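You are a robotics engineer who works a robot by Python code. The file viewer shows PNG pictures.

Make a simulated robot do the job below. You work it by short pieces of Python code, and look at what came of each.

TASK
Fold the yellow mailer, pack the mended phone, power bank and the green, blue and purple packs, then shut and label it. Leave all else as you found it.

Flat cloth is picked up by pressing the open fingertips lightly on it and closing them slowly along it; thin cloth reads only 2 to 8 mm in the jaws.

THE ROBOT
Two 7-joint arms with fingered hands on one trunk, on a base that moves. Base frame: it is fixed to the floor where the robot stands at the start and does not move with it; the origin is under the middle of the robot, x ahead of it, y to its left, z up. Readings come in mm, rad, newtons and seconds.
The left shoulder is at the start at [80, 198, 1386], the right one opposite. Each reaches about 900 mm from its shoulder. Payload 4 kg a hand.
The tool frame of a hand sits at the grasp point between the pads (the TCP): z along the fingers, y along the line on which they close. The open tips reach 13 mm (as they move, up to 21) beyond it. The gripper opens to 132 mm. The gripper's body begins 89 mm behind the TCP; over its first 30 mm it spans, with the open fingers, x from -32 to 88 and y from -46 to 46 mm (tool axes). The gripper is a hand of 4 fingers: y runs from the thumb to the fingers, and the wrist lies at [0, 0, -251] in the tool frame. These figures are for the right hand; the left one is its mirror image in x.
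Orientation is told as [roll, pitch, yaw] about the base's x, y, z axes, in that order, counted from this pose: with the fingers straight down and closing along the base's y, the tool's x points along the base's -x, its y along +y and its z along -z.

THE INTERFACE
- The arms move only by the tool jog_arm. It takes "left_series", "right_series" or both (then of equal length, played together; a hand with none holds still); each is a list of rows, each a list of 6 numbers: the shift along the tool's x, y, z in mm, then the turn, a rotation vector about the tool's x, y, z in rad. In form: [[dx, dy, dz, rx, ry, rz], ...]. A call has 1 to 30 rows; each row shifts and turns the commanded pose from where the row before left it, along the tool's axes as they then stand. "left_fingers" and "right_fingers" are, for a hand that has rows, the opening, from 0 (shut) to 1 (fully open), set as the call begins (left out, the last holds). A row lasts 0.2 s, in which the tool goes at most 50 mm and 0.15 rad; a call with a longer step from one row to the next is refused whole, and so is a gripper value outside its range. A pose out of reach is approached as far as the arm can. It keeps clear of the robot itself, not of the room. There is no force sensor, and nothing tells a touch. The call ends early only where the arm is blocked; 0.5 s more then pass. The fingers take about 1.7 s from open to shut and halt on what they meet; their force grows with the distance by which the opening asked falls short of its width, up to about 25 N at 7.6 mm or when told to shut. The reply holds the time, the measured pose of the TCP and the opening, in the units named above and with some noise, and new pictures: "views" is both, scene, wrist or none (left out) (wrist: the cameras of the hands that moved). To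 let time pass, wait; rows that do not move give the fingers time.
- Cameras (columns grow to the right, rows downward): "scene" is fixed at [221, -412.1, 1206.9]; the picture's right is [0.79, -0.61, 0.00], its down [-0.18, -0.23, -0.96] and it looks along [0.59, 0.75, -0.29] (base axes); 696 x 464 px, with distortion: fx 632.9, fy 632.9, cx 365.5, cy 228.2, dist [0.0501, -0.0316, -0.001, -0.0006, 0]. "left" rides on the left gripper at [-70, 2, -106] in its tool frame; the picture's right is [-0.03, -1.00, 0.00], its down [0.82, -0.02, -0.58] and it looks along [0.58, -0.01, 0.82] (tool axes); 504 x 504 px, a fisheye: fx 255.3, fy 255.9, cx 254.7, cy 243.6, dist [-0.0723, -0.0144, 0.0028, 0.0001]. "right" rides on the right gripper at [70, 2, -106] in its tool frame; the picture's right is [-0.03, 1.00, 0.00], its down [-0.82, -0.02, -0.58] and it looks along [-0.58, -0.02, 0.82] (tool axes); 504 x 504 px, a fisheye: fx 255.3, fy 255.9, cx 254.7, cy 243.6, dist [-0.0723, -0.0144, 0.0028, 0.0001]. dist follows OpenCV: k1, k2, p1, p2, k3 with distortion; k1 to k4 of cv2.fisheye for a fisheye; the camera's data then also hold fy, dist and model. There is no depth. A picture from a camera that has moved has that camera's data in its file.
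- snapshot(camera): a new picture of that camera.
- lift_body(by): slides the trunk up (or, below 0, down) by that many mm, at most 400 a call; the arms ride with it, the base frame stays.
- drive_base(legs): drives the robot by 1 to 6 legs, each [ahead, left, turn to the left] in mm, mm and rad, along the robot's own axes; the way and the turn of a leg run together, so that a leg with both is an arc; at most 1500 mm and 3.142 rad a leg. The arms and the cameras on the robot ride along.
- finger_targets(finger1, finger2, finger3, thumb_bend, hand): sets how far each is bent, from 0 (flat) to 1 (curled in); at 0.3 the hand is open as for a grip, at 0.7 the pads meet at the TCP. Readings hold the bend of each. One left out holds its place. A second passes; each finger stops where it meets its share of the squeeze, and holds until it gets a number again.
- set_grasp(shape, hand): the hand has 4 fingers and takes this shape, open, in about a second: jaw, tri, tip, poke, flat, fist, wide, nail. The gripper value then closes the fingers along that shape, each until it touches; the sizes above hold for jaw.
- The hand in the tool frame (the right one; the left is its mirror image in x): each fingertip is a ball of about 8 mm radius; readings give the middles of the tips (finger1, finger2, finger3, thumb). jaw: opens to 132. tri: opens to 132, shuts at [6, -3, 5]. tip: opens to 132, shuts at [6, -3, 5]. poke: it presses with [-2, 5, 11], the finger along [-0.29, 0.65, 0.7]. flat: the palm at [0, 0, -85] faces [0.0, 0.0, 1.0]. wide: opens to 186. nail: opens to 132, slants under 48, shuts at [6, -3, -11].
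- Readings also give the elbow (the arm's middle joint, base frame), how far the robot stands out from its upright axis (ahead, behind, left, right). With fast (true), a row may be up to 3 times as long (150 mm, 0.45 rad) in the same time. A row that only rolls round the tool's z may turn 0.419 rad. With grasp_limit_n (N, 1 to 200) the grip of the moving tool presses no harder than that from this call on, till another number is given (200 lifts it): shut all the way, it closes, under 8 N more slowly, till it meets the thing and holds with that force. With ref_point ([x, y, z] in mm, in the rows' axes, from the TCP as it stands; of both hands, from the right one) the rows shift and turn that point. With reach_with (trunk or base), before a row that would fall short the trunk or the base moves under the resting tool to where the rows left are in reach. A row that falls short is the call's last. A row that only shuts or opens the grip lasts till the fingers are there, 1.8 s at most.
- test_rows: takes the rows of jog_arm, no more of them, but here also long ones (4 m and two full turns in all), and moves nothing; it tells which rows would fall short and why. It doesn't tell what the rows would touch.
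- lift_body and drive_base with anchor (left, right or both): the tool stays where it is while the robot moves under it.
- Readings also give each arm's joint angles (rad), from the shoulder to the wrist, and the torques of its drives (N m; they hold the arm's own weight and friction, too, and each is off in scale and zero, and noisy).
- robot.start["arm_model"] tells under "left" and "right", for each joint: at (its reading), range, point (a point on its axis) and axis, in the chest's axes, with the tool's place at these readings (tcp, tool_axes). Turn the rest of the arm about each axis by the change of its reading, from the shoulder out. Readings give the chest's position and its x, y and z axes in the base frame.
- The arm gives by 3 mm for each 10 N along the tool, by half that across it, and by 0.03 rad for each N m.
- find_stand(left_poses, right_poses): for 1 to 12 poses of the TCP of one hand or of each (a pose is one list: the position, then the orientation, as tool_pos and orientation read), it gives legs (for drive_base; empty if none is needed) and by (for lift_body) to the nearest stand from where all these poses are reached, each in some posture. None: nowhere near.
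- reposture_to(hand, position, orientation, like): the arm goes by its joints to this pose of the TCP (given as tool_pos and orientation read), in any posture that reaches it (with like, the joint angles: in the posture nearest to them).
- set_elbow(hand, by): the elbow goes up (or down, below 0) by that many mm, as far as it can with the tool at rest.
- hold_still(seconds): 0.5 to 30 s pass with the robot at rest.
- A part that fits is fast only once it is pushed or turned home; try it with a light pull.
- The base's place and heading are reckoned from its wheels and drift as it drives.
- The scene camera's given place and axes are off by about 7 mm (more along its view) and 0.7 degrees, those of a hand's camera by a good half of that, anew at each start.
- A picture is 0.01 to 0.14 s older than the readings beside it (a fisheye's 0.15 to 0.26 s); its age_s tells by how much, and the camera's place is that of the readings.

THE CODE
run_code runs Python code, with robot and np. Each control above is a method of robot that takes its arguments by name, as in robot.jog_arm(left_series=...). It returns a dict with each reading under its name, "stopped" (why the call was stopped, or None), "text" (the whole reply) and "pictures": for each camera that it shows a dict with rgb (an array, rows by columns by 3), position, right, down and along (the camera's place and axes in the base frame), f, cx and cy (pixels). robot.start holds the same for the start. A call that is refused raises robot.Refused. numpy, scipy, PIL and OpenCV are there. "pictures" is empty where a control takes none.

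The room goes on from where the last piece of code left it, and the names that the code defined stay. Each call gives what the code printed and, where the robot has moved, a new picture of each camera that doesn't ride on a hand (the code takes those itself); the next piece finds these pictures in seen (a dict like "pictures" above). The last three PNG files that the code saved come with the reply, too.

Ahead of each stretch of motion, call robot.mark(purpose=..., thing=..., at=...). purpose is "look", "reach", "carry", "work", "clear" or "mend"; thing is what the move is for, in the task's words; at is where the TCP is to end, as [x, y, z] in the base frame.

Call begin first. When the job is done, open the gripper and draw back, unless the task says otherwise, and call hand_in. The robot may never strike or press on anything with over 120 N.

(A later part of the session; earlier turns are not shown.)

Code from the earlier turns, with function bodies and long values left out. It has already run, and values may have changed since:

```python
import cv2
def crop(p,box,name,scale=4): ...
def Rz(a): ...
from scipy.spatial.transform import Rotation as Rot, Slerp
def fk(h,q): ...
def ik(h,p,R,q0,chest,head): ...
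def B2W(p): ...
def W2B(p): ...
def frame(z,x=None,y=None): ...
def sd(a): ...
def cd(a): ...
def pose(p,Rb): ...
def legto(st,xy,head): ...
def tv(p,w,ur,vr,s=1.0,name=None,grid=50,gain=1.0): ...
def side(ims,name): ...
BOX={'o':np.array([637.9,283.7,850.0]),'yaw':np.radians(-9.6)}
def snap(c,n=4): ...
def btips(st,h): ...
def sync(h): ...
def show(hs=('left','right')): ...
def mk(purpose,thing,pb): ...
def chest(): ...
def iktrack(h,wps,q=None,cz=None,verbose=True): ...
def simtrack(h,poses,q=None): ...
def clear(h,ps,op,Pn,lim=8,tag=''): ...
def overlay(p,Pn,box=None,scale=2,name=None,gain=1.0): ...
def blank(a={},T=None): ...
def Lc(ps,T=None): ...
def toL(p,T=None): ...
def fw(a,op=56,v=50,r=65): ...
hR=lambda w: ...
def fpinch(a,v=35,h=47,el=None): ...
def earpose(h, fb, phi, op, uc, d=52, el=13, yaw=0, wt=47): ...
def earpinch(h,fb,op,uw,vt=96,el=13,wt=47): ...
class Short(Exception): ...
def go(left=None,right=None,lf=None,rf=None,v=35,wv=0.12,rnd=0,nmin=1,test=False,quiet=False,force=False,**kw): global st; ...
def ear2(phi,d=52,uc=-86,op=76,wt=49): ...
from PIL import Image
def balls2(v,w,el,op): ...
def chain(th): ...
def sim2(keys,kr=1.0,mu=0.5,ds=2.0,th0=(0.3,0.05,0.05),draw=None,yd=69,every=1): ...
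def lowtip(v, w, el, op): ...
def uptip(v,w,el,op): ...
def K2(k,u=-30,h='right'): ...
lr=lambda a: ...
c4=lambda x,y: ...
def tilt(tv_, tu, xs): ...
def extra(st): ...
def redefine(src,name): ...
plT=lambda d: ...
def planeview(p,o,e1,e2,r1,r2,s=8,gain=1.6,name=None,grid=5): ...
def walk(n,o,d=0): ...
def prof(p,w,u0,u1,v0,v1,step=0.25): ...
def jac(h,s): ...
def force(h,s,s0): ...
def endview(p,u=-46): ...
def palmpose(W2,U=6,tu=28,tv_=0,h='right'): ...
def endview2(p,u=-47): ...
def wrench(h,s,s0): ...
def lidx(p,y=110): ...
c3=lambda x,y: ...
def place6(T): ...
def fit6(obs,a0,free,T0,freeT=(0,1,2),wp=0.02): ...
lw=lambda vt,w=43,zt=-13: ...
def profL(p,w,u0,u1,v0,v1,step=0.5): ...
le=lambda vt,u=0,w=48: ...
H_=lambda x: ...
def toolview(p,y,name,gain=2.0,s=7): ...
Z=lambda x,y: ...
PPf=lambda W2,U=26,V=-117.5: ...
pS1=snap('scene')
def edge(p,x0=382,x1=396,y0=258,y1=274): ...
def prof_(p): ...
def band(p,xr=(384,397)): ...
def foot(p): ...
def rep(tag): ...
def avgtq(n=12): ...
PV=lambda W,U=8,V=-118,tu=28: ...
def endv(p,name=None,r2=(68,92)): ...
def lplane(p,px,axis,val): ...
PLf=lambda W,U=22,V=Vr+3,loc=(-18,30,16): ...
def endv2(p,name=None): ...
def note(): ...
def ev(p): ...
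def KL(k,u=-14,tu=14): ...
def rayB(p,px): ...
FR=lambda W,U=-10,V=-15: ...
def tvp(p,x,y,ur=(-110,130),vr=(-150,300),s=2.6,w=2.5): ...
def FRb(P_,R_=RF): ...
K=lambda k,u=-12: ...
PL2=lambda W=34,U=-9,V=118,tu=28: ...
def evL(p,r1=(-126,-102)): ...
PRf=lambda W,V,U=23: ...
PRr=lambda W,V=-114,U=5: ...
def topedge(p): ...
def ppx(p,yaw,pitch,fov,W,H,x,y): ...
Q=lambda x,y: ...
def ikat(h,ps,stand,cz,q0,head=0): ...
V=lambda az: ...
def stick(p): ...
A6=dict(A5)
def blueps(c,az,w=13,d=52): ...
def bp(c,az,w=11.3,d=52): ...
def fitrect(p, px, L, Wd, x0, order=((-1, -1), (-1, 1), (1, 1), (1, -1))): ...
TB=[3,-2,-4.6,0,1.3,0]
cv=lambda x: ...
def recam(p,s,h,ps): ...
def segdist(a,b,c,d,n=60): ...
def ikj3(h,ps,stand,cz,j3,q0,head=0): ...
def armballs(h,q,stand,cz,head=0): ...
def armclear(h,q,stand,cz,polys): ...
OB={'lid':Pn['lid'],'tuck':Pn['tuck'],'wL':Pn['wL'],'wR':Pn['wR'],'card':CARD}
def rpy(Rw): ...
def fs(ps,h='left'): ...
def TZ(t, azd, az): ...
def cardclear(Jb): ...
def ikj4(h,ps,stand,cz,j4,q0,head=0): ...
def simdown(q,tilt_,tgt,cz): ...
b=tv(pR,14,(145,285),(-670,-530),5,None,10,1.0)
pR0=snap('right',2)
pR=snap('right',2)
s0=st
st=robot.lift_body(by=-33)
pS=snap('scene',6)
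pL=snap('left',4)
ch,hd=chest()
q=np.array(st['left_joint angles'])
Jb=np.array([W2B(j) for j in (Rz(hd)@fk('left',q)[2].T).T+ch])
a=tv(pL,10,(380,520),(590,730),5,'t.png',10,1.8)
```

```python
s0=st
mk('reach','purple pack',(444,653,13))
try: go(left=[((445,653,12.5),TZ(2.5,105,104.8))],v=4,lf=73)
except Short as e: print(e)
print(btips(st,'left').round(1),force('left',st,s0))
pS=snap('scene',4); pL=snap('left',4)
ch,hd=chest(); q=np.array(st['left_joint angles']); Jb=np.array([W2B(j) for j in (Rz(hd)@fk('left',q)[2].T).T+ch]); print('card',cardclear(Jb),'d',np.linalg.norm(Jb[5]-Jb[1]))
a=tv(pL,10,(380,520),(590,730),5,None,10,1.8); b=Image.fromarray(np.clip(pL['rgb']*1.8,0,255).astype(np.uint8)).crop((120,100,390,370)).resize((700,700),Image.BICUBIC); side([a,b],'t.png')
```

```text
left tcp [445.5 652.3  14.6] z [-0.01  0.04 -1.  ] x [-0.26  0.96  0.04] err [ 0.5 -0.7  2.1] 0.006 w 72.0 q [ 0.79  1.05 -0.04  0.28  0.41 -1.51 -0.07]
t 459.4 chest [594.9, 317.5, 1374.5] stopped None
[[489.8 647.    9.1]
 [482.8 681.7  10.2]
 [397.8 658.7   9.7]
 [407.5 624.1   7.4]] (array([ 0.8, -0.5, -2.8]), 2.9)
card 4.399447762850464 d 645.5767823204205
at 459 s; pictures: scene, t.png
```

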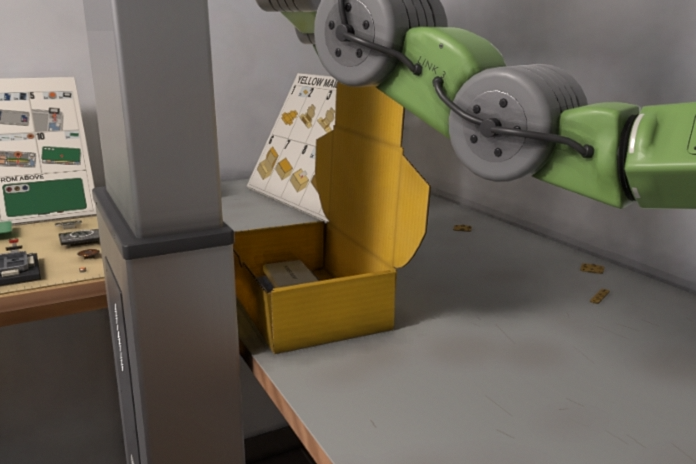

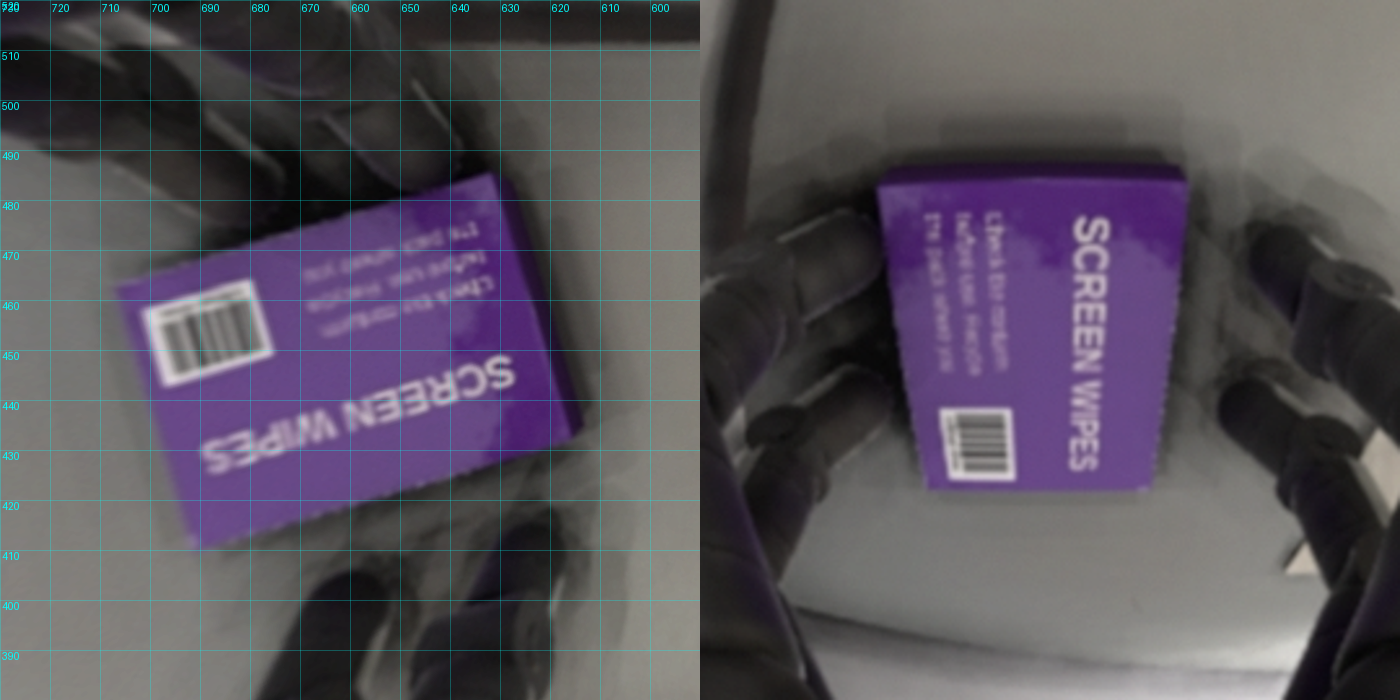

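```python
go(left=[((445,653,12.0),TZ(2,105,104.8))],lf=0,nmin=6,grasp_limit_n=9,force=True)
print(btips(st,'left').round(1))
pL0=snap('left',3)
b=Image.fromarray(np.clip(pL0['rgb']*1.8,0,255).astype(np.uint8)).crop((120,100,390,370)).resize((700,700),Image.BICUBIC); b.save('t.png')
```

```text
left tcp [446.7 652.2  14.1] z [-0.    0.03 -1.  ] x [-0.26  0.97  0.03] err [ 1.7 -0.8  2.1] 0.008 w 50.2 q [ 0.79  1.06 -0.1   0.37  0.43 -1.56 -0.06]
t 461.4 chest [594.5, 316.4, 1374.0] stopped None
[[484.8 643.7   8.2]
 [473.2 678.8   9.9]
 [410.2 661.8  10. ]
 [420.5 625.8   8.5]]
at 461 s; pictures: scene, t.png
```

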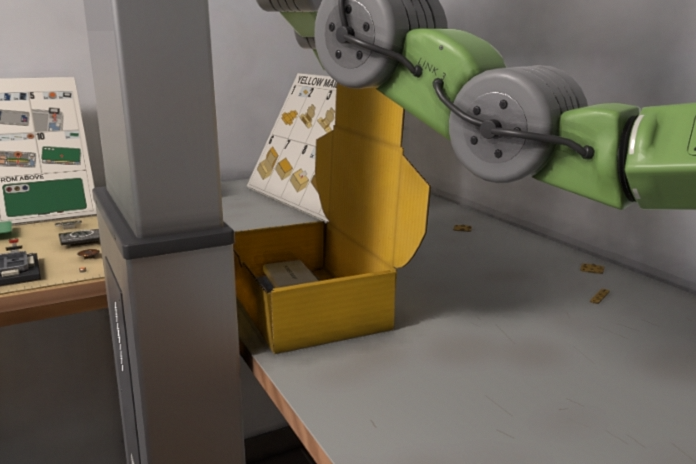

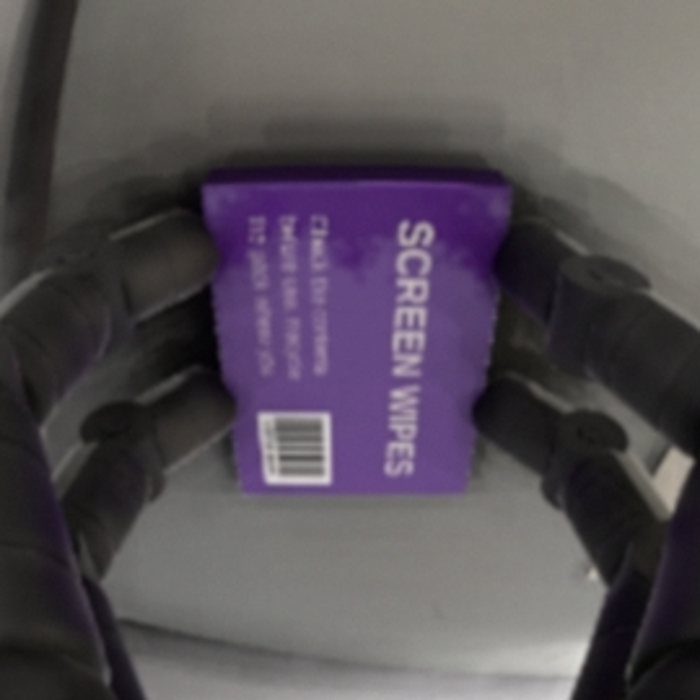

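```python
mk('carry','purple pack',(444,652,36))
go(left=[((444,652,36),TZ(2,105,104.8))],v=7)
pL=snap('left',3)
f=lambda p:Image.fromarray(np.clip(p['rgb']*1.8,0,255).astype(np.uint8)).crop((160,130,350,320)).resize((690,690),Image.BICUBIC)
side([f(pL0),f(pL)],'t.png')
def shift(a,b,box):
    A=a['rgb'].mean(2)[box[1]:box[3],box[0]:box[2]].astype(np.float32); B=b['rgb'].mean(2)[box[1]:box[3],box[0]:box[2]].astype(np.float32)
    M=np.eye(2,3,dtype=np.float32)
    try:
        cc,M=cv2.findTransformECC(A,B,M,cv2.MOTION_AFFINE,(3,200,1e-6),None,3); c=np.array([A.shape[1]/2,A.shape[0]/2,1])
        return round(cc,3),(M@c-c[:2]).round(2),np.diag(M[:,:2]).round(4)
    except Exception as e: return 'fail'
print(shift(pL0,pL,(215,180,300,290)))
```

```text
left tcp [444.1 650.5  37.2] z [-0.01  0.03 -1.  ] x [-0.26  0.97  0.03] err [ 0.1 -1.5  1.2] 0.003 w 50.2 q [ 0.79  0.9   0.07  0.52  0.52 -1.76  0.02]
t 462.6 chest [593.0, 316.5, 1374.5] stopped None
(0.995, array([ 0.08, -0.13]), array([1., 1.], dtype=float32))
at 463 s; pictures: scene, t.png
```

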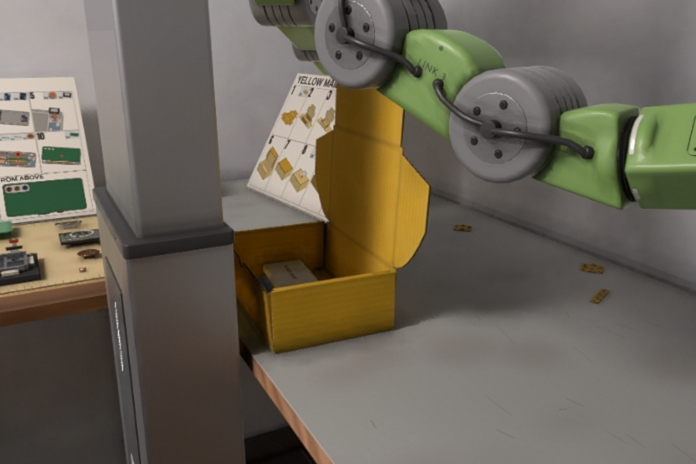

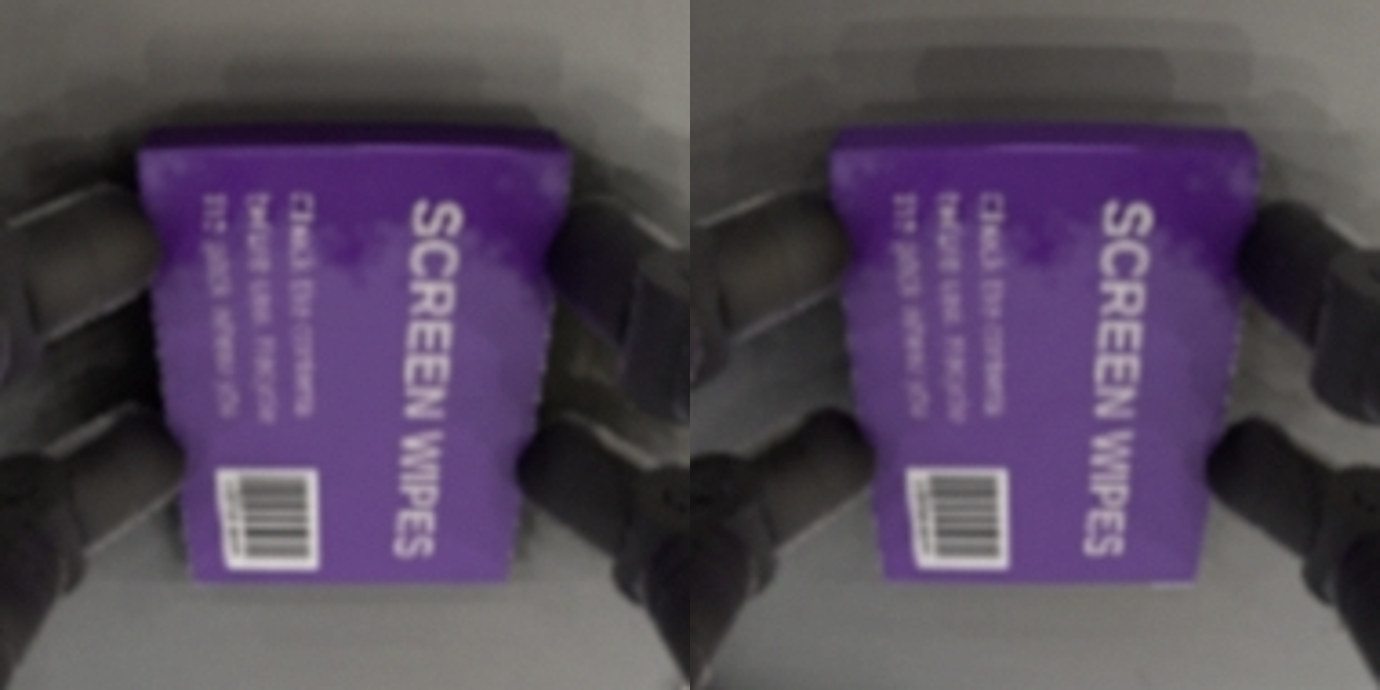

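```python
ch,hd=chest(); q=np.array(st['left_joint angles']); Jb=np.array([W2B(j) for j in (Rz(hd)@fk('left',q)[2].T).T+ch]); print('card',cardclear(Jb),'d',np.linalg.norm(Jb[5]-Jb[1]))
print(force('left',st,s0), st['left_joint torques'], s0['left_joint torques'])
for w in (45,55,70,90,120,160):
    q,e1,e2,J=ik('left',*pose((445,655,w),TZ(1,105,104.8)),q,ch,hd); Jb=np.array([W2B(j) for j in J]); print(w,q,round(cardclear(Jb)))
pS2_=snap('scene',6)
A_=Image.fromarray(pS['rgb']).crop((240,20,380,230)).resize((560,840),Image.BICUBIC); B_=Image.fromarray(pS2_['rgb']).crop((240,20,380,230)).resize((560,840),Image.BICUBIC); side([A_,B_],'s.png')
print(shift(pS1,pS2_,(262,110,312,190)), shift(pS,pS2_,(262,110,312,190)))
```

```text
card -0.3622674257257117 d 635.1790817603973
(array([-0.1,  0.5, -0.2]), 0.6) [1.08, 21.48, 12.47, 5.56, -0.21, 0.0, -0.12] [0.78, 21.41, 12.54, 5.49, -0.22, 0.01, -0.07]
45 [ 0.8   0.99  0.    0.45  0.51 -1.72 -0.01] 11
55 [ 0.8   0.95  0.05  0.48  0.54 -1.78  0.02] 13
70 [ 0.8   0.91  0.12  0.52  0.58 -1.86  0.05] 19
90 [ 0.8   0.87  0.19  0.55  0.62 -1.95  0.09] 28
120 [ 0.8   0.84  0.28  0.57  0.68 -2.07  0.16] 43
160 [ 0.8   0.82  0.39  0.56  0.76 -2.2   0.23] 64
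(0.256, array([-0.63, -0.2 ]), array([0.9 , 1.03], dtype=float32)) (1.0, array([ 0., -0.]), array([1., 1.], dtype=float32))
at 463 s; pictures: s.png
```

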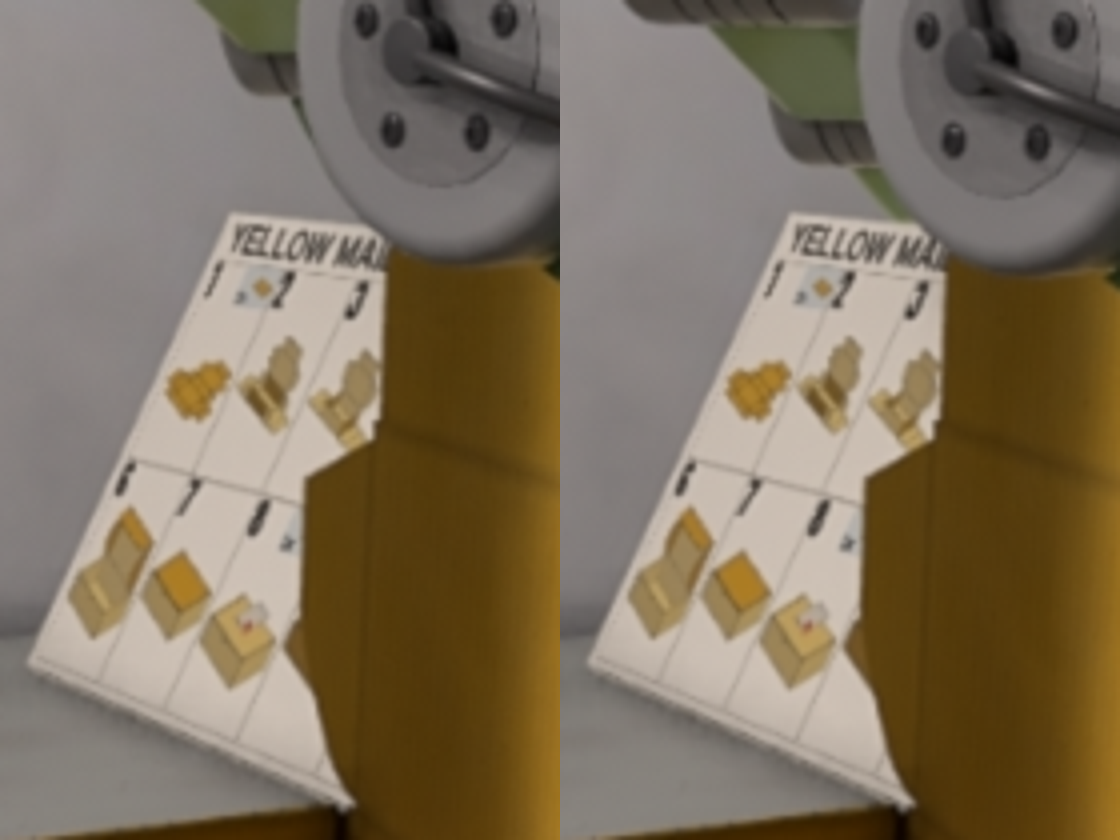

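```python
Lw=[((446,668,50),TZ(2,105,104.8)),((446,686,90),TZ(2,105,104)),((444,688,140),TZ(1,105,101))]
ps=go(left=Lw,v=14,rnd=10,test=True)
q=np.array(st['left_joint angles'])
for p,R in ps['left']:
    q,e1,e2,J=ik('left',p,R,q,ch,hd); Jb=np.array([W2B(j) for j in J]); print(W2B(p).round(),q[1:4],round(np.linalg.norm(Jb[5]-Jb[1])),round(cardclear(Jb)))
Rw=[((240,-580,75),V(91)),((335,-520,90),V(90))]
q=np.array(st['right_joint angles'])
for w in Rw:
    q=iktrack('right',[w],q); print(armclear('right',q,W2B(ch)[:2],ch[2],OB))
```

```text
10 rows every row is in reach
[444. 652.  36.] [0.95 0.01 0.47] 640 2
[445. 657.  40.] [ 0.99 -0.01  0.45] 642 8
[446. 666.  49.] [ 1.09 -0.08  0.38] 645 23
[446. 672.  60.] [ 1.15 -0.12  0.35] 646 35
[446. 678.  72.] [ 1.16 -0.1   0.35] 646 43
[446. 683.  83.] [ 1.18 -0.1   0.34] 646 53
[446. 686.  95.] [ 1.16 -0.05  0.35] 645 58
[445. 687. 108.] [1.11 0.03 0.38] 642 62
[445. 687. 121.] [1.08 0.09 0.39] 640 68
[444. 688. 134.] [1.06 0.13 0.4 ] 637 74
[444. 688. 140.] [1.05 0.15 0.4 ] 636 78
right [ 240 -580   75] [ 1.09 -0.05  1.03  0.81  0.81 -2.25 -0.3 ] 0.0 0.0 elbow [  99. -309.  294.] wrist [ 240. -580.  326.]
lid:knee:69 tuck:knee:14
right [ 335 -520   90] [ 0.85 -0.04  1.1   0.75  0.82 -2.27 -0.03] 0.0 0.0 elbow [ 133. -291.  306.] wrist [ 335. -520.  341.]
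lid:knee:68 tuck:knee:12
at 463 s; pictures: scene
```

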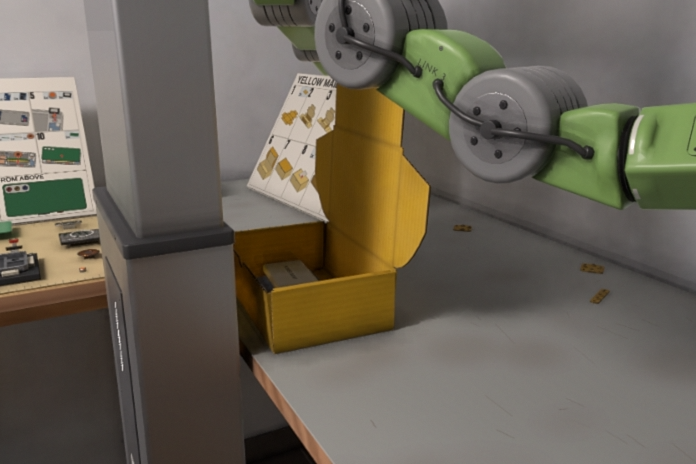

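```python
mk('carry','purple pack',(436,640,306))
Lw=[((446,667,50),TZ(2,105,104.8)),((446,683,90),TZ(2,105,104)),((444,686,140),TZ(1,105,101))]
go(left=Lw,v=14,rnd=10)
pL=snap('left',2); print(shift(pL0,pL,(215,180,300,290)))
go(left=[((441,665,230),V(97)),((436,640,306),V(94))],right=[((240,-590,70),V(91)),((310,-555,85),V(90))],v=22,rnd=15)
pL=snap('left',2); print(shift(pL0,pL,(215,180,300,290)))
pR=snap('right',2); print(shift(pR0,pR,(205,150,295,290)))
side([Image.fromarray(p['rgb']).resize((690,690)) for p in (pL,pR)],'h.png')
```

```text
left tcp [444.2 685.9 141.1] z [-0.01  0.01 -1.  ] x [-0.2   0.98  0.01] err [ 0.2 -0.1  1.1] 0.013 w 50.2 q [ 0.83  1.02  0.14  0.49  0.66 -2.03  0.04]
t 465.1 chest [593.1, 316.7, 1374.5] stopped None
(0.981, array([ 0.02, -0.23]), array([1., 1.], dtype=float32))
left tcp [437.  640.4 306.8] z [ 0. -0. -1.] x [-0.07  1.   -0.  ] err [1.  0.4 0.8] 0.005 w 50.2 q [ 0.8   0.84  0.81  0.36  1.14 -2.68  0.41]
right tcp [ 309.3 -554.2   83.7] z [ 0.  0. -1.] x [-0.  1.  0.] err [-0.7  0.8 -1.3] 0.004 w 46.9 q [ 0.94  0.02  1.03  0.73  0.79 -2.23 -0.15]
t 467.2 chest [595.0, 316.9, 1378.0] stopped None
(0.808, array([-0.02, -0.62]), array([1., 1.], dtype=float32))
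(0.977, array([ 0.04, -0.16]), array([1., 1.], dtype=float32))
at 467 s; pictures: scene, h.png
```

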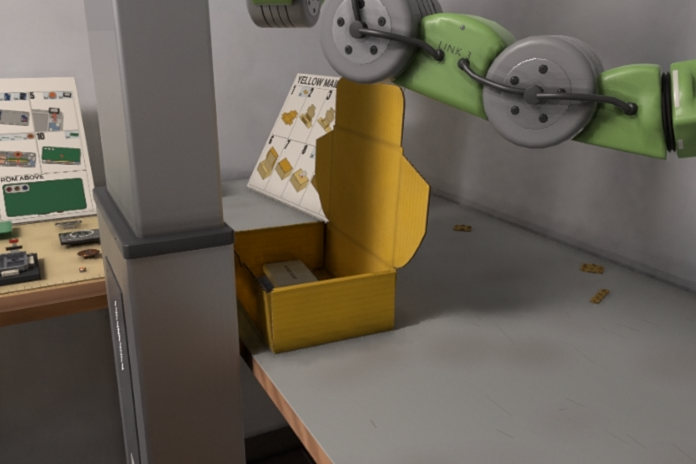

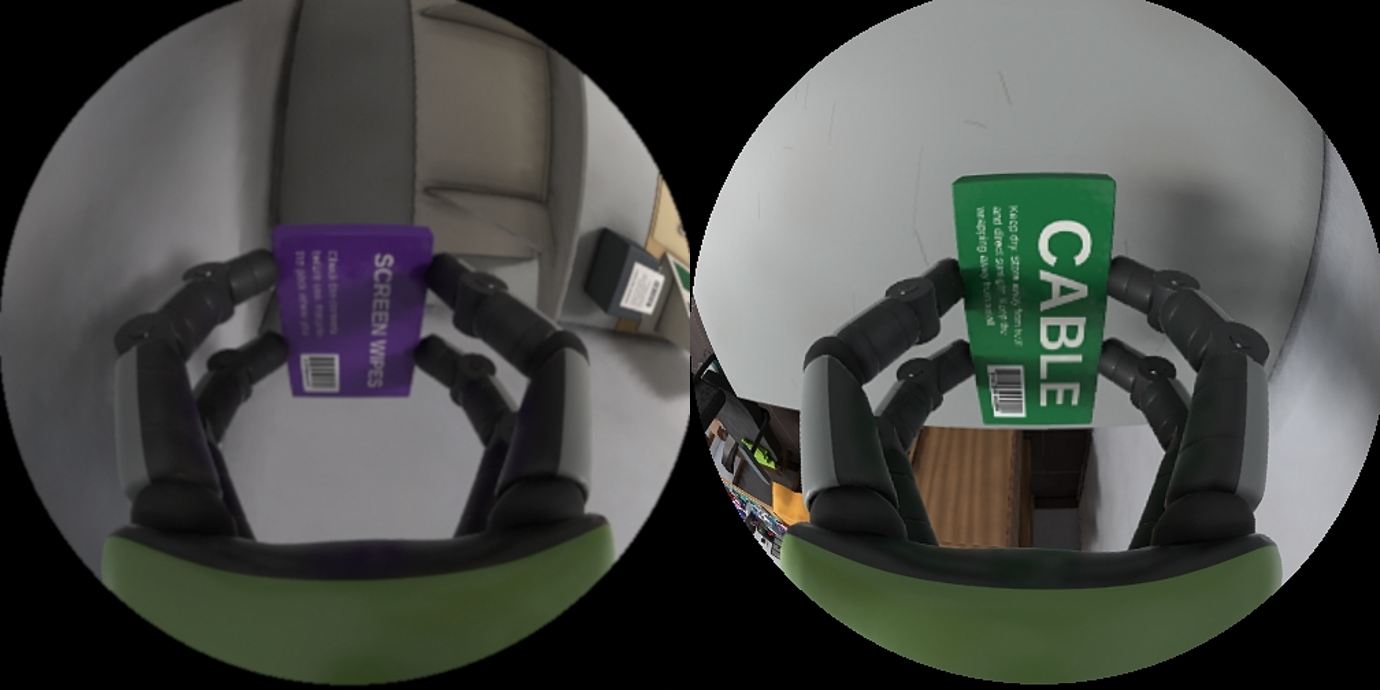

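```python
HU,HW=78.,78.
def Ry(a): return Rot.from_euler('y',a,degrees=True).as_matrix()
def lidrot(ps,phi):   # rotate forward about lid hinge
    Rm=Ry(-phi); c=np.array([HU,0,HW]); return (c+Rm@(np.array(ps[0],float)-c),Rm@ps[1])
def wingpose(h,th,phi=0,r=42,s=95,pitch=45,yaw=None,dv=0,camup=True):
    sg=1 if h=='left' else -1; yaw=th if yaw is None else yaw
    e=lambda a:np.array([-sd(a),sg*cd(a),0.])
    p=np.array([HU,sg*111,HW+s])+r*e(th)+[0,-sg*dv,0]
    z=-(cd(pitch)*e(yaw)+sd(pitch)*np.array([0,0,1.])); up=-sd(pitch)*e(yaw)+cd(pitch)*np.array([0,0,1.])
    cam=up if camup else -up
    return lidrot((p,frame(z,x=(-cam if h=='left' else cam))),phi)
def tuckpose(phi,th,pitch,r=58,v=-15,xs=1):
    c=np.array([HU-146*sd(phi),v,HW+146*cd(phi)]); p=c+r*np.array([-sd(phi+th),0,cd(phi+th)])
    return (p,frame((sd(pitch),0,-cd(pitch)),x=(0,xs,0)))
LT=lambda ps:Lc(ps,TB)
for S,cz in [((-490,-20),1380),((-530,-20),1380),((-530,-20),1320),((-570,-20),1340)]:
    print('=====',S,cz)
    q=np.array([-0.5,-0.3,1.3,0.7,0.8,-2.2,1.4])
    for nm,ps in [('green',((3,-3,45),V(86))),('t0',LT(tuckpose(0,0,25))),('t1',LT(tuckpose(-10,70,60))),('t2',LT(tuckpose(-15,140,90)))]:
        q,e1,e2,J=ikat('right',ps,S,cz,[q]); print('R',nm,q,round(e1,1),round(e2,2))
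    for cu in (True,False):
        q=np.array([0.3,-0.1,1.2,0.6,0.6,-1.8,0.0 if cu else 1.0])
        for nm,ps in [('w0',wingpose('left',0,camup=cu)),('w45',wingpose('left',45,camup=cu)),('w92',wingpose('left',92,camup=cu)),('p25',wingpose('left',92,25,camup=cu)),('p48',wingpose('left',92,48,camup=cu))]:
            q,e1,e2,J=ikat('left',LT(ps),S,cz,[q]); print('L',cu,nm,q,round(e1,1),round(e2,2),'knee',fk('left',q)[2][2].round(),'elb',fk('left',q)[2][3].round())
```

```text
===== (-490, -20) 1380
R green [-0.48 -0.02  1.05  0.61  0.68 -2.03  1.23] 0.0 0.0
R t0 [-0.49 -0.04  1.41  0.82  0.58 -2.27  1.29] 0.0 0.0
R t1 [-0.71 -0.53  1.15  1.43 -0.27 -1.49  1.16] 0.0 0.0
R t2 [-0.75 -0.41  0.67  1.31 -1.32 -0.97  1.83] 0.0 0.0
L True w0 [ 0.27  0.4   1.1   0.03  1.55 -2.24  0.52] 0.0 0.0 knee [ 141.  214. -155.] elb [ 305.  260. -131.]
L True w45 [ 0.25 -0.58  1.51  0.86  1.22 -1.71  1.  ] 0.0 0.0 knee [ -10.  174. -141.] elb [ 142.  213. -212.]
L True w92 [-0.22 -0.87  1.4   1.35  0.22 -1.29  2.12] 0.0 0.0 knee [ -47.  225. -108.] elb [  66.  200. -235.]
L True p25 [-0.29 -0.97  0.93  1.62 -0.44 -0.5   2.32] 0.0 0.0 knee [-54. 237. -94.] elb [ -27.  229. -264.]
L True p48 [-0.34 -0.9   0.86  1.19  0.4   0.64  0.92] 0.0 0.0 knee [ -45.  241. -105.] elb [ -17.  231. -274.]
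L False w0 [ 0.34  0.06  1.35  0.03  1.47 -1.86  3.  ] 36.5 0.45 knee [  88.  200. -167.] elb [ 250.  257. -159.]
L False w45 [ 0.38 -0.48  1.66  0.03  1.67 -1.3   3.  ] 62.6 0.48 knee [   7.  168. -149.] elb [ 164.  230. -179.]
L False w92 [-0.22 -1.04  1.66  1.14  2.68  1.16  1.47] 0.0 0.0 knee [-62. 229. -85.] elb [  61.  201. -201.]
L False p25 [-0.3  -1.07  1.1   1.5   2.39  0.44  2.17] 0.0 0.0 knee [-63. 239. -80.] elb [ -24.  228. -247.]
L False p48 [-0.08 -0.4  -0.21  1.93  2.86 -0.32  2.02] 12.0 0.13 knee [  14.  202. -155.] elb [ -51.  207. -313.]
===== (-530, -20) 1380
R green [-0.44  0.18  0.9   0.53  0.65 -1.97  1.16] 0.0 0.0
R t0 [-0.45  0.15  1.26  0.74  0.56 -2.2   1.22] 0.0 0.0
R t1 [-0.64 -0.38  1.06  1.36 -0.24 -1.44  1.09] 0.0 0.0
R t2 [-0.67 -0.27  0.57  1.27 -1.33 -0.88  1.79] 0.0 0.0
L True w0 [ 0.25  0.68  0.77  0.03  1.5  -2.16  0.45] 0.0 0.0 knee [ 181.  223. -130.] elb [ 346.  266. -116.]
L True w45 [ 0.23 -0.33  1.29  0.86  1.22 -1.73  1.06] 0.0 0.0 knee [  26.  184. -159.] elb [ 181.  221. -224.]
L True w92 [-0.2  -0.63  1.25  1.3   0.27 -1.35  2.11] 0.0 0.0 knee [ -18.  216. -136.] elb [ 107.  191. -251.]
L True p25 [-0.24 -0.81  0.88  1.56 -0.29 -0.52  2.17] 0.0 0.0 knee [ -39.  226. -116.] elb [   8.  214. -281.]
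L True p48 [-0.27 -0.74  0.77  1.18  0.36  0.54  0.99] 0.0 0.0 knee [ -31.  227. -123.] elb [   8.  217. -290.]
L False w0 [ 0.28  1.55 -0.45  0.03  1.37 -1.84  3.  ] 24.6 0.18 knee [240. 243.  -3.] elb [399. 288. -48.]
L False w45 [ 0.37  1.37 -0.45  0.03  1.67 -1.62  3.  ] 97.1 0.53 knee [232. 256. -33.] elb [ 377.  312. -107.]
L False w92 [ 0.31  1.16 -0.45  0.03  2.11 -1.33  3.  ] 165.9 0.89 knee [226. 243. -66.] elb [ 356.  285. -170.]
L False p25 [ 0.29  0.87 -0.45  0.03  2.86 -1.76  2.51] 125.6 0.74 knee [ 202.  233. -108.] elb [ 298.  261. -247.]
L False p48 [ 0.37  0.81 -0.45  0.03  2.86 -1.95  2.46] 90.9 0.56 knee [ 191.  241. -116.] elb [ 277.  275. -261.]
===== (-530, -20) 1320
R green [-0.44  0.16  1.06  0.53  0.76 -2.17  1.27] 0.0 0.0
R t0 [-0.45  0.26  1.33  0.65  0.65 -2.35  1.3 ] 0.0 0.0
R t1 [-0.64 -0.33  1.15  1.39 -0.15 -1.61  1.05] 0.0 0.0
R t2 [-0.67 -0.33  0.69  1.39 -1.15 -0.9   1.55] 0.0 0.0
L True w0 [ 0.25  0.66  0.92  0.03  1.62 -2.32  0.64] 0.0 0.0 knee [ 178.  222. -132.] elb [341. 265. -95.]
L True w45 [ 0.23 -0.31  1.4   0.88  1.28 -1.88  1.21] 0.0 0.0 knee [  29.  185. -160.] elb [ 190.  223. -205.]
L True w92 [-0.2  -0.61  1.35  1.34  0.35 -1.55  2.16] 0.0 0.0 knee [ -16.  215. -137.] elb [ 122.  188. -237.]
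L True p25 [-0.24 -0.87  0.99  1.67 -0.14 -0.7   2.1 ] 0.0 0.0 knee [ -45.  228. -109.] elb [   9.  214. -271.]
L True p48 [-0.27 -0.97  1.07  1.21  0.51  0.44  0.89] 0.0 0.0 knee [-55. 234. -95.] elb [  -4.  220. -258.]
L False w0 [ 0.29  1.62 -0.45  0.03  1.44 -1.94  3.  ] 40.8 0.28 knee [240. 244.   9.] elb [401. 291. -23.]
L False w45 [ 0.38  1.44 -0.45  0.03  1.72 -1.71  3.  ] 115.0 0.62 knee [234. 258. -21.] elb [383. 316. -83.]
L False w92 [ 0.32  1.23 -0.45  0.03  2.16 -1.44  3.  ] 183.1 1.0 knee [229. 246. -56.] elb [ 365.  292. -151.]
L False p25 [ 0.3   0.94 -0.45  0.03  2.86 -1.87  2.61] 146.6 0.86 knee [208. 236. -99.] elb [ 313.  269. -231.]
L False p48 [ 0.38  0.88 -0.45  0.03  2.86 -2.03  2.55] 116.1 0.66 knee [ 199.  244. -107.] elb [ 293.  282. -245.]
===== (-570, -20) 1340
R green [-0.41  0.38  0.81  0.46  0.68 -2.03  1.16] 0.0 0.0
R t0 [-0.41  0.41  1.13  0.63  0.59 -2.22  1.2 ] 0.0 0.0
R t1 [-0.58 -0.18  1.01  1.32 -0.15 -1.51  1.  ] 0.0 0.0
R t2 [-0.61 -0.15  0.54  1.31 -1.2  -0.81  1.58] 0.0 0.0
L True w0 [ 0.24  1.02  0.39  0.08  1.5  -2.15  0.46] 0.0 0.0 knee [218. 230. -87.] elb [385. 271. -78.]
L True w45 [ 0.21 -0.02  1.    1.02  1.28 -1.89  1.25] 0.0 0.0 knee [  75.  196. -168.] elb [ 231.  229. -232.]
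L True w92 [-0.18 -0.3   1.    1.41  0.38 -1.59  2.16] 0.0 0.0 knee [  31.  205. -160.] elb [ 164.  182. -266.]
L True p25 [-0.21 -0.57  0.71  1.69 -0.06 -0.73  2.03] 0.0 0.0 knee [ -10.  215. -141.] elb [  48.  203. -302.]
L True p48 [-0.23 -0.68  0.78  1.26  0.5   0.36  0.93] 0.0 0.0 knee [ -24.  221. -130.] elb [  27.  209. -294.]
L False w0 [ 0.27  1.62 -0.45  0.03  1.38 -1.8   3.  ] 20.1 0.22 knee [240. 241.   9.] elb [403. 285. -24.]
L False w45 [ 0.34  1.45 -0.45  0.03  1.66 -1.56  3.  ] 94.1 0.53 knee [236. 252. -19.] elb [387. 306. -80.]
L False w92 [ 0.26  1.27 -0.45  0.03  2.06 -1.2   3.  ] 171.1 0.85 knee [234. 237. -49.] elb [ 377.  274. -137.]
L False p25 [ 0.24  0.97 -0.45  0.03  2.86 -1.68  2.52] 130.3 0.76 knee [214. 229. -94.] elb [ 325.  256. -222.]
L False p48 [ 0.31  0.91 -0.45  0.03  2.86 -1.87  2.49] 96.5 0.59 knee [ 205.  237. -102.] elb [ 306.  270. -237.]
at 467 s; pictures: none, as the robot has not moved
```

```python
I6=place6([0,0,0,0,1.3,0])
for pitch in (50,58,66):
    for tk in (55,72):
        a=dict(A6); a.update(b=90,tuck=tk,wL=92,wR=92); P_=blank(a,I6)
        clear('left',wingpose('left',92,pitch=pitch,r=44,s=92),2,{k:P_[k] for k in ('tuck','lid')},lim=30,tag=f'pitch{pitch} tuck{tk}')
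for S,cz in [((-540,-10),1290),((-540,-10),1240),((-570,-10),1250)]:
    print('=====',S,cz)
    q=np.array([-0.5,-0.3,1.3,0.7,0.8,-2.2,1.4])
    for nm,ps in [('t0',LT(tuckpose(0,0,25))),('t1',LT(tuckpose(-10,70,60))),('t2',LT(tuckpose(-15,140,90)))]:
        q,e1,e2,J=ikat('right',ps,S,cz,[q]); print('R',nm,q,round(e1,1),round(e2,2))
    for h in ('left','right'):
      q=np.array([0.3,-0.1,1.2,0.6,0.6,-1.8,0.0])
      for nm,ps in [('w0',wingpose(h,0,pitch=58)),('w45',wingpose(h,45,pitch=58)),('w92',wingpose(h,92,pitch=58)),('p25',wingpose(h,92,25,pitch=58)),('p48',wingpose(h,92,48,pitch=58))]:
            q,e1,e2,J=ikat(h,LT(ps),S,cz,[q]); print(h[0],nm,q,round(e1,1),round(e2,2),'knee',fk(h,q)[2][2].round(),'elb',fk(h,q)[2][3].round())
```

```text
pitch50 tuck55 left [ 34. 109. 170.] tuck:palm:16 lid:tip-y-x:18
pitch50 tuck72 left [ 34. 109. 170.] tuck:prox-y-x:2 lid:tip-y-x:18
pitch58 tuck55 left [ 34. 109. 170.] tuck:palm:2 lid:tip-y-x:17
pitch58 tuck72 left [ 34. 109. 170.] tuck:prox-y-x:-8 lid:tip-y-x:17
pitch66 tuck55 left [ 34. 109. 170.] tuck:palm:-9 lid:tip-y-x:17
pitch66 tuck72 left [ 34. 109. 170.] tuck:prox-y-x:-10 lid:tip-y-x:17
===== (-540, -10) 1290
R t0 [-0.42  0.35  1.34  0.58  0.7  -2.4   1.3 ] 0.0 0.0
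R t1 [-0.6  -0.27  1.17  1.39 -0.08 -1.67  1.01] 0.0 0.0
R t2 [-0.63 -0.33  0.72  1.44 -1.04 -0.88  1.41] 0.0 0.0
l w0 [ 0.16  0.67  1.04  0.03  1.43 -2.34  0.76] 0.0 0.0 knee [ 182.  213. -131.] elb [341. 239. -72.]
l w45 [ 0.11 -0.14  1.59  0.55  1.14 -2.04  1.4 ] 0.0 0.0 knee [  56.  194. -166.] elb [ 226.  213. -149.]
l w92 [-0.2  -0.43  1.66  0.86  0.51 -1.87  2.3 ] 0.0 0.0 knee [  11.  210. -153.] elb [ 178.  177. -174.]
l p25 [-0.25 -0.89  1.34  1.51  0.12 -1.16  2.12] 0.0 0.0 knee [ -48.  229. -105.] elb [  55.  203. -240.]
l p48 [-0.3  -0.83  0.81  1.7  -0.59 -0.42  2.41] 0.0 0.0 knee [ -40.  233. -113.] elb [ -10.  224. -282.]
r w0 [ 0.16  0.38  1.38  0.03  1.4  -2.27  0.88] 0.0 0.0 knee [ 141. -209. -156.] elb [ 296. -234.  -88.]
r w45 [ 0.06 -0.35  1.66  0.75  1.04 -2.    1.58] 0.0 0.0 knee [  22. -195. -158.] elb [ 193. -205. -166.]
r w92 [-0.3  -0.46  1.66  0.91  0.41 -1.93  2.55] 0.0 0.0 knee [   7. -220. -150.] elb [ 169. -171. -178.]
r p25 [-0.45 -0.89  1.35  1.5  -0.15 -1.3   2.53] 0.0 0.0 knee [ -39. -255. -106.] elb [  58. -208. -240.]
r p48 [-0.58 -0.77  0.77  1.7  -0.94 -0.86  3.  ] 0.0 0.0 knee [ -20. -263. -120.] elb [  10. -243. -288.]
===== (-540, -10) 1240
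R t0 [-0.42  0.5   1.37  0.47  0.78 -2.51  1.37] 0.0 0.0
R t1 [-0.6  -0.18  1.22  1.38 -0.01 -1.81  1.  ] 0.0 0.0
R t2 [-0.63 -0.33  0.8   1.51 -0.89 -0.94  1.24] 0.0 0.0
l w0 [ 0.16  0.74  1.06  0.03  1.56 -2.49  0.92] 0.0 0.0 knee [ 190.  214. -124.] elb [344. 239. -50.]
l w45 [ 0.11 -0.04  1.61  0.55  1.24 -2.19  1.54] 0.0 0.0 knee [  71.  196. -167.] elb [ 238.  215. -132.]
l w92 [-0.2  -0.31  1.66  0.88  0.61 -2.06  2.39] 0.0 0.0 knee [  28.  207. -159.] elb [ 196.  173. -162.]
l p25 [-0.25 -0.79  1.32  1.63  0.22 -1.39  2.16] 0.0 0.0 knee [ -37.  226. -118.] elb [  75.  198. -245.]
l p48 [-0.3  -0.87  0.88  1.81 -0.37 -0.56  2.25] 0.0 0.0 knee [ -44.  234. -109.] elb [  -7.  223. -276.]
r w0 [ 0.16  0.46  1.4   0.03  1.51 -2.42  1.03] 0.0 0.0 knee [ 153. -211. -150.] elb [ 301. -235.  -67.]
r w45 [ 0.06 -0.24  1.66  0.77  1.15 -2.19  1.73] 0.0 0.0 knee [  39. -196. -163.] elb [ 210. -206. -153.]
r w92 [-0.3  -0.35  1.66  0.93  0.52 -2.13  2.63] 0.0 0.0 knee [  24. -215. -158.] elb [ 188. -165. -166.]
r p25 [-0.45 -0.79  1.33  1.61 -0.04 -1.51  2.51] 0.0 0.0 knee [ -29. -251. -118.] elb [  77. -199. -243.]
r p48 [-0.58 -0.85  0.91  1.76 -0.8  -0.93  2.86] 0.0 0.0 knee [ -27. -268. -111.] elb [  12. -242. -276.]
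===== (-570, -10) 1250
R t0 [-0.39  0.6   1.21  0.48  0.72 -2.42  1.29] 0.0 0.0
R t1 [-0.56 -0.07  1.12  1.34 -0.   -1.75  0.96] 0.0 0.0
R t2 [-0.59 -0.21  0.71  1.46 -0.9  -0.88  1.22] 0.0 0.0
l w0 [ 0.15  0.94  0.79  0.03  1.45 -2.36  0.79] 0.0 0.0 knee [212. 217. -99.] elb [371. 241. -37.]
l w45 [ 0.11  0.11  1.46  0.51  1.2  -2.14  1.49] 0.0 0.0 knee [  96.  198. -167.] elb [ 264.  216. -131.]
l w92 [-0.19 -0.18  1.59  0.77  0.58 -1.98  2.34] 0.0 0.0 knee [  49.  202. -165.] elb [ 217.  171. -157.]
l p25 [-0.23 -0.7   1.33  1.48  0.22 -1.33  2.12] 0.0 0.0 knee [ -27.  221. -128.] elb [  98.  192. -243.]
l p48 [-0.26 -0.79  0.92  1.67 -0.33 -0.52  2.19] 0.0 0.0 knee [ -37.  227. -118.] elb [  19.  213. -280.]
r w0 [ 0.15  0.62  1.19  0.03  1.44 -2.33  0.95] 0.0 0.0 knee [ 175. -213. -137.] elb [ 328. -237.  -62.]
r w45 [ 0.06 -0.12  1.66  0.56  1.06 -2.05  1.62] 0.0 0.0 knee [  58. -197. -167.] elb [ 227. -207. -136.]
r w92 [-0.27 -0.25  1.66  0.75  0.46 -2.    2.56] 0.0 0.0 knee [  39. -210. -163.] elb [ 204. -163. -154.]
r p25 [-0.41 -0.75  1.4   1.43 -0.06 -1.41  2.47] 0.0 0.0 knee [ -26. -244. -123.] elb [  94. -192. -234.]
r p48 [-0.51 -0.8   0.98  1.61 -0.81 -0.84  2.83] 0.0 0.0 knee [ -26. -258. -117.] elb [  31. -225. -276.]
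at 467 s; pictures: none, as the robot has not moved
```

```python
mk('carry','purple pack and green pack',(-2,605,307))
leg=legto(st,B2W([-530,33,0])[:2],BOX['yaw']+np.radians(-4.6)); print(leg)
st=robot.drive_base(legs=[leg]); print(st['stopped'],st['robot x, y, heading'],W2B([*st['robot x, y, heading'][:2],0]))
sync('left'); sync('right'); show()
pS=snap('scene',4); pL=snap('left',3); pR=snap('right',2)
print(shift(pL0,pL,(215,180,300,290)),shift(pR0,pR,(205,150,295,290)))
side([Image.fromarray(p['rgb']).resize((690,690)) for p in (pL,pR)],'h.png')
```

```text
[-481.13160448536917, -14.302183064200673, -0.08183675378319477]
None [117.0, 407.2, -0.249] [-534.2   34.9 -850. ]
left tcp [  0.9 605.7 308. ] z [ 0.   -0.01 -1.  ] x [ 0.01  1.   -0.01] err [0. 0. 0.] 0.0 w 50.2 q [ 0.8   0.83  0.81  0.36  1.14 -2.68  0.41]
right tcp [-223.9 -573.2   85.6] z [ 0. -0. -1.] x [ 0.09  1.   -0.  ] err [0. 0. 0.] 0.0 w 46.7 q [ 0.94  0.02  1.03  0.73  0.79 -2.23 -0.14]
t 470.6 chest [118.4, 406.3, 1378.5] stopped None
(0.891, array([ 0.02, -0.45]), array([1., 1.], dtype=float32)) (0.95, array([-0.01, -0.2 ]), array([1., 1.], dtype=float32))
at 471 s; pictures: scene, h.png
```

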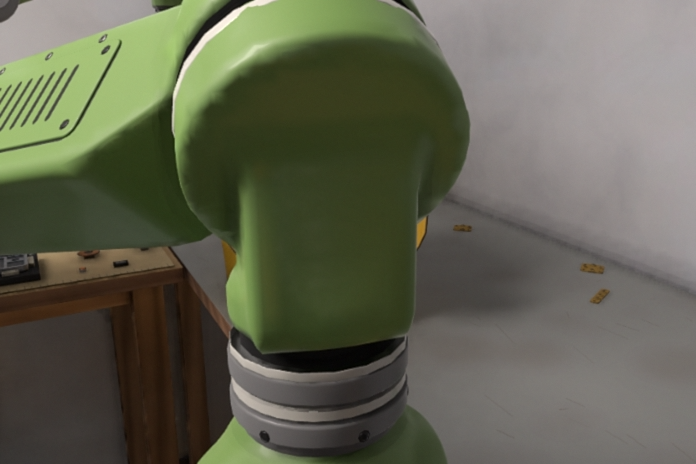

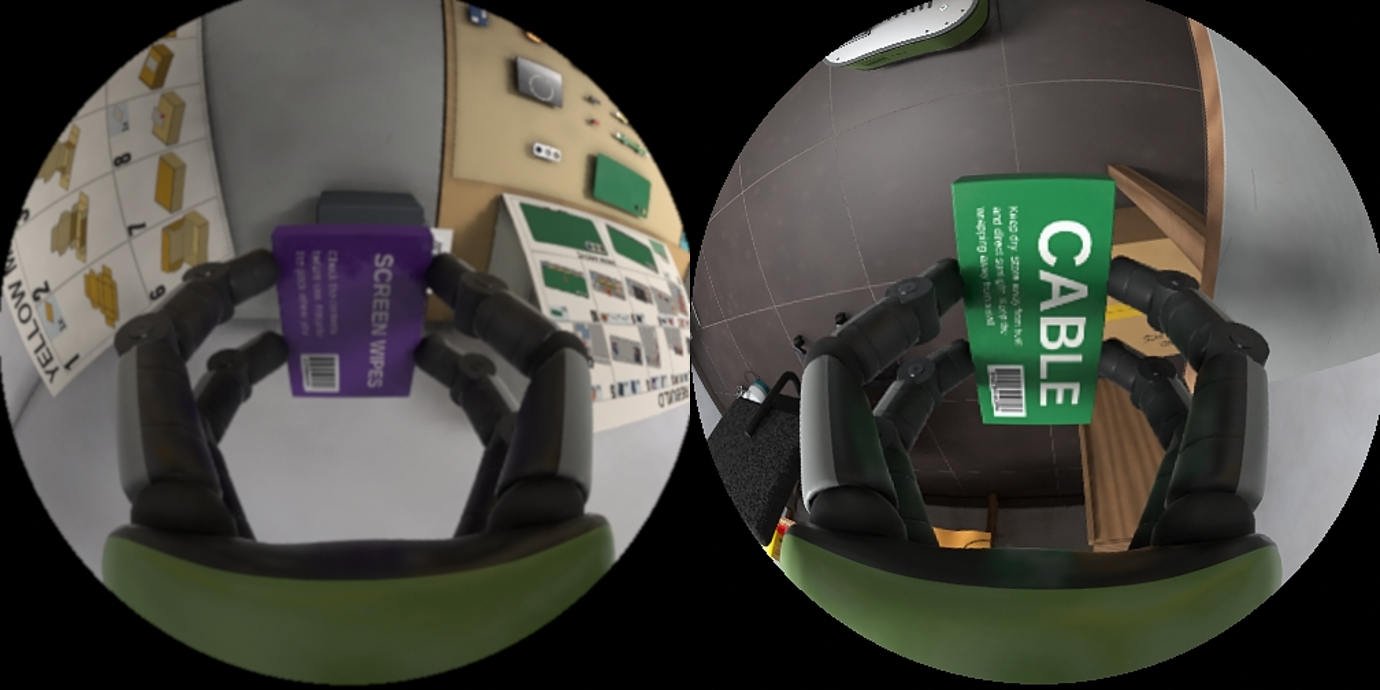

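```python
Lw=[((-5,420,200),V(88)),((-10,230,118),V(86)),((-12,60,110),V(85.4)),((-12,-46,102),V(85.4))]
Rw=[((-120,-500,90),V(86)),((-40,-380,98),V(86))]
ps=go(left=Lw,right=Rw,v=28,rnd=30,test=True)
simtrack('left',ps['left'][::5])
mk('carry','purple pack',(-12,-46,102))
go(left=Lw,right=Rw,v=28,rnd=30)
pS=snap('scene',4); pL=snap('left',3)
print(shift(pL0,pL,(215,180,300,290)))
Pn=blank(A6,place6(TB))
overlay(pL,{k:Pn[k] for k in ('base','f','b','lid','iL','iR','sR')},None,2,'o.png',1.5)
a=tv(pL,80,(-110,110),(-150,130),3.2,'t.png',10,1.6)
```

```text
26 rows every row is in reach
[  1. 606. 308.] [ 0.8   0.84  0.8   0.36  1.13 -2.68  0.4 ] 0.0 knee [ 166.  286. -111.] elb [281. 405. -64.]
[ -3. 497. 245.] [ 0.64  0.33  1.19  0.5   1.16 -2.71  0.58] 0.0 knee [ 122.  229. -159.] elb [ 258.  331. -131.]
[ -6. 374. 180.] [ 0.42 -0.04  1.29  0.73  1.08 -2.62  0.71] 0.0 knee [  72.  194. -167.] elb [ 228.  263. -186.]
[-10. 246. 125.] [ 0.13 -0.2   1.24  0.87  0.95 -2.46  0.83] 0.0 knee [  45.  192. -164.] elb [ 207.  214. -218.]
[-11. 107. 112.] [-0.19 -0.15  1.2   0.8   0.88 -2.36  1.07] 0.0 knee [  55.  201. -166.] elb [ 216.  171. -217.]
[-12. -32. 103.] [-0.46  0.14  1.01  0.63  0.79 -2.22  1.25] 0.0 knee [  99.  186. -166.] elb [ 250.  112. -202.]
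left tcp [-11.2 -45.4  99.3] z [-0.    0.01 -1.  ] x [0.08 1.   0.  ] err [ 0.8  0.6 -2.7] 0.007 w 50.3 q [-0.48  0.13  1.19  0.36  0.7  -2.08  1.19]
right tcp [ -37.8 -381.4   96.8] z [ 0.    0.01 -1.  ] x [0.07 1.   0.01] err [ 2.2 -1.4 -1.2] 0.006 w 46.7 q [ 0.38  0.03  1.13  0.61  0.79 -2.21  0.4 ]
t 477.0 chest [120.8, 403.7, 1374.9] stopped None
(0.795, array([-0.08, -0.79]), array([1.  , 0.99], dtype=float32))
at 477 s; pictures: scene, o.png, t.png
```

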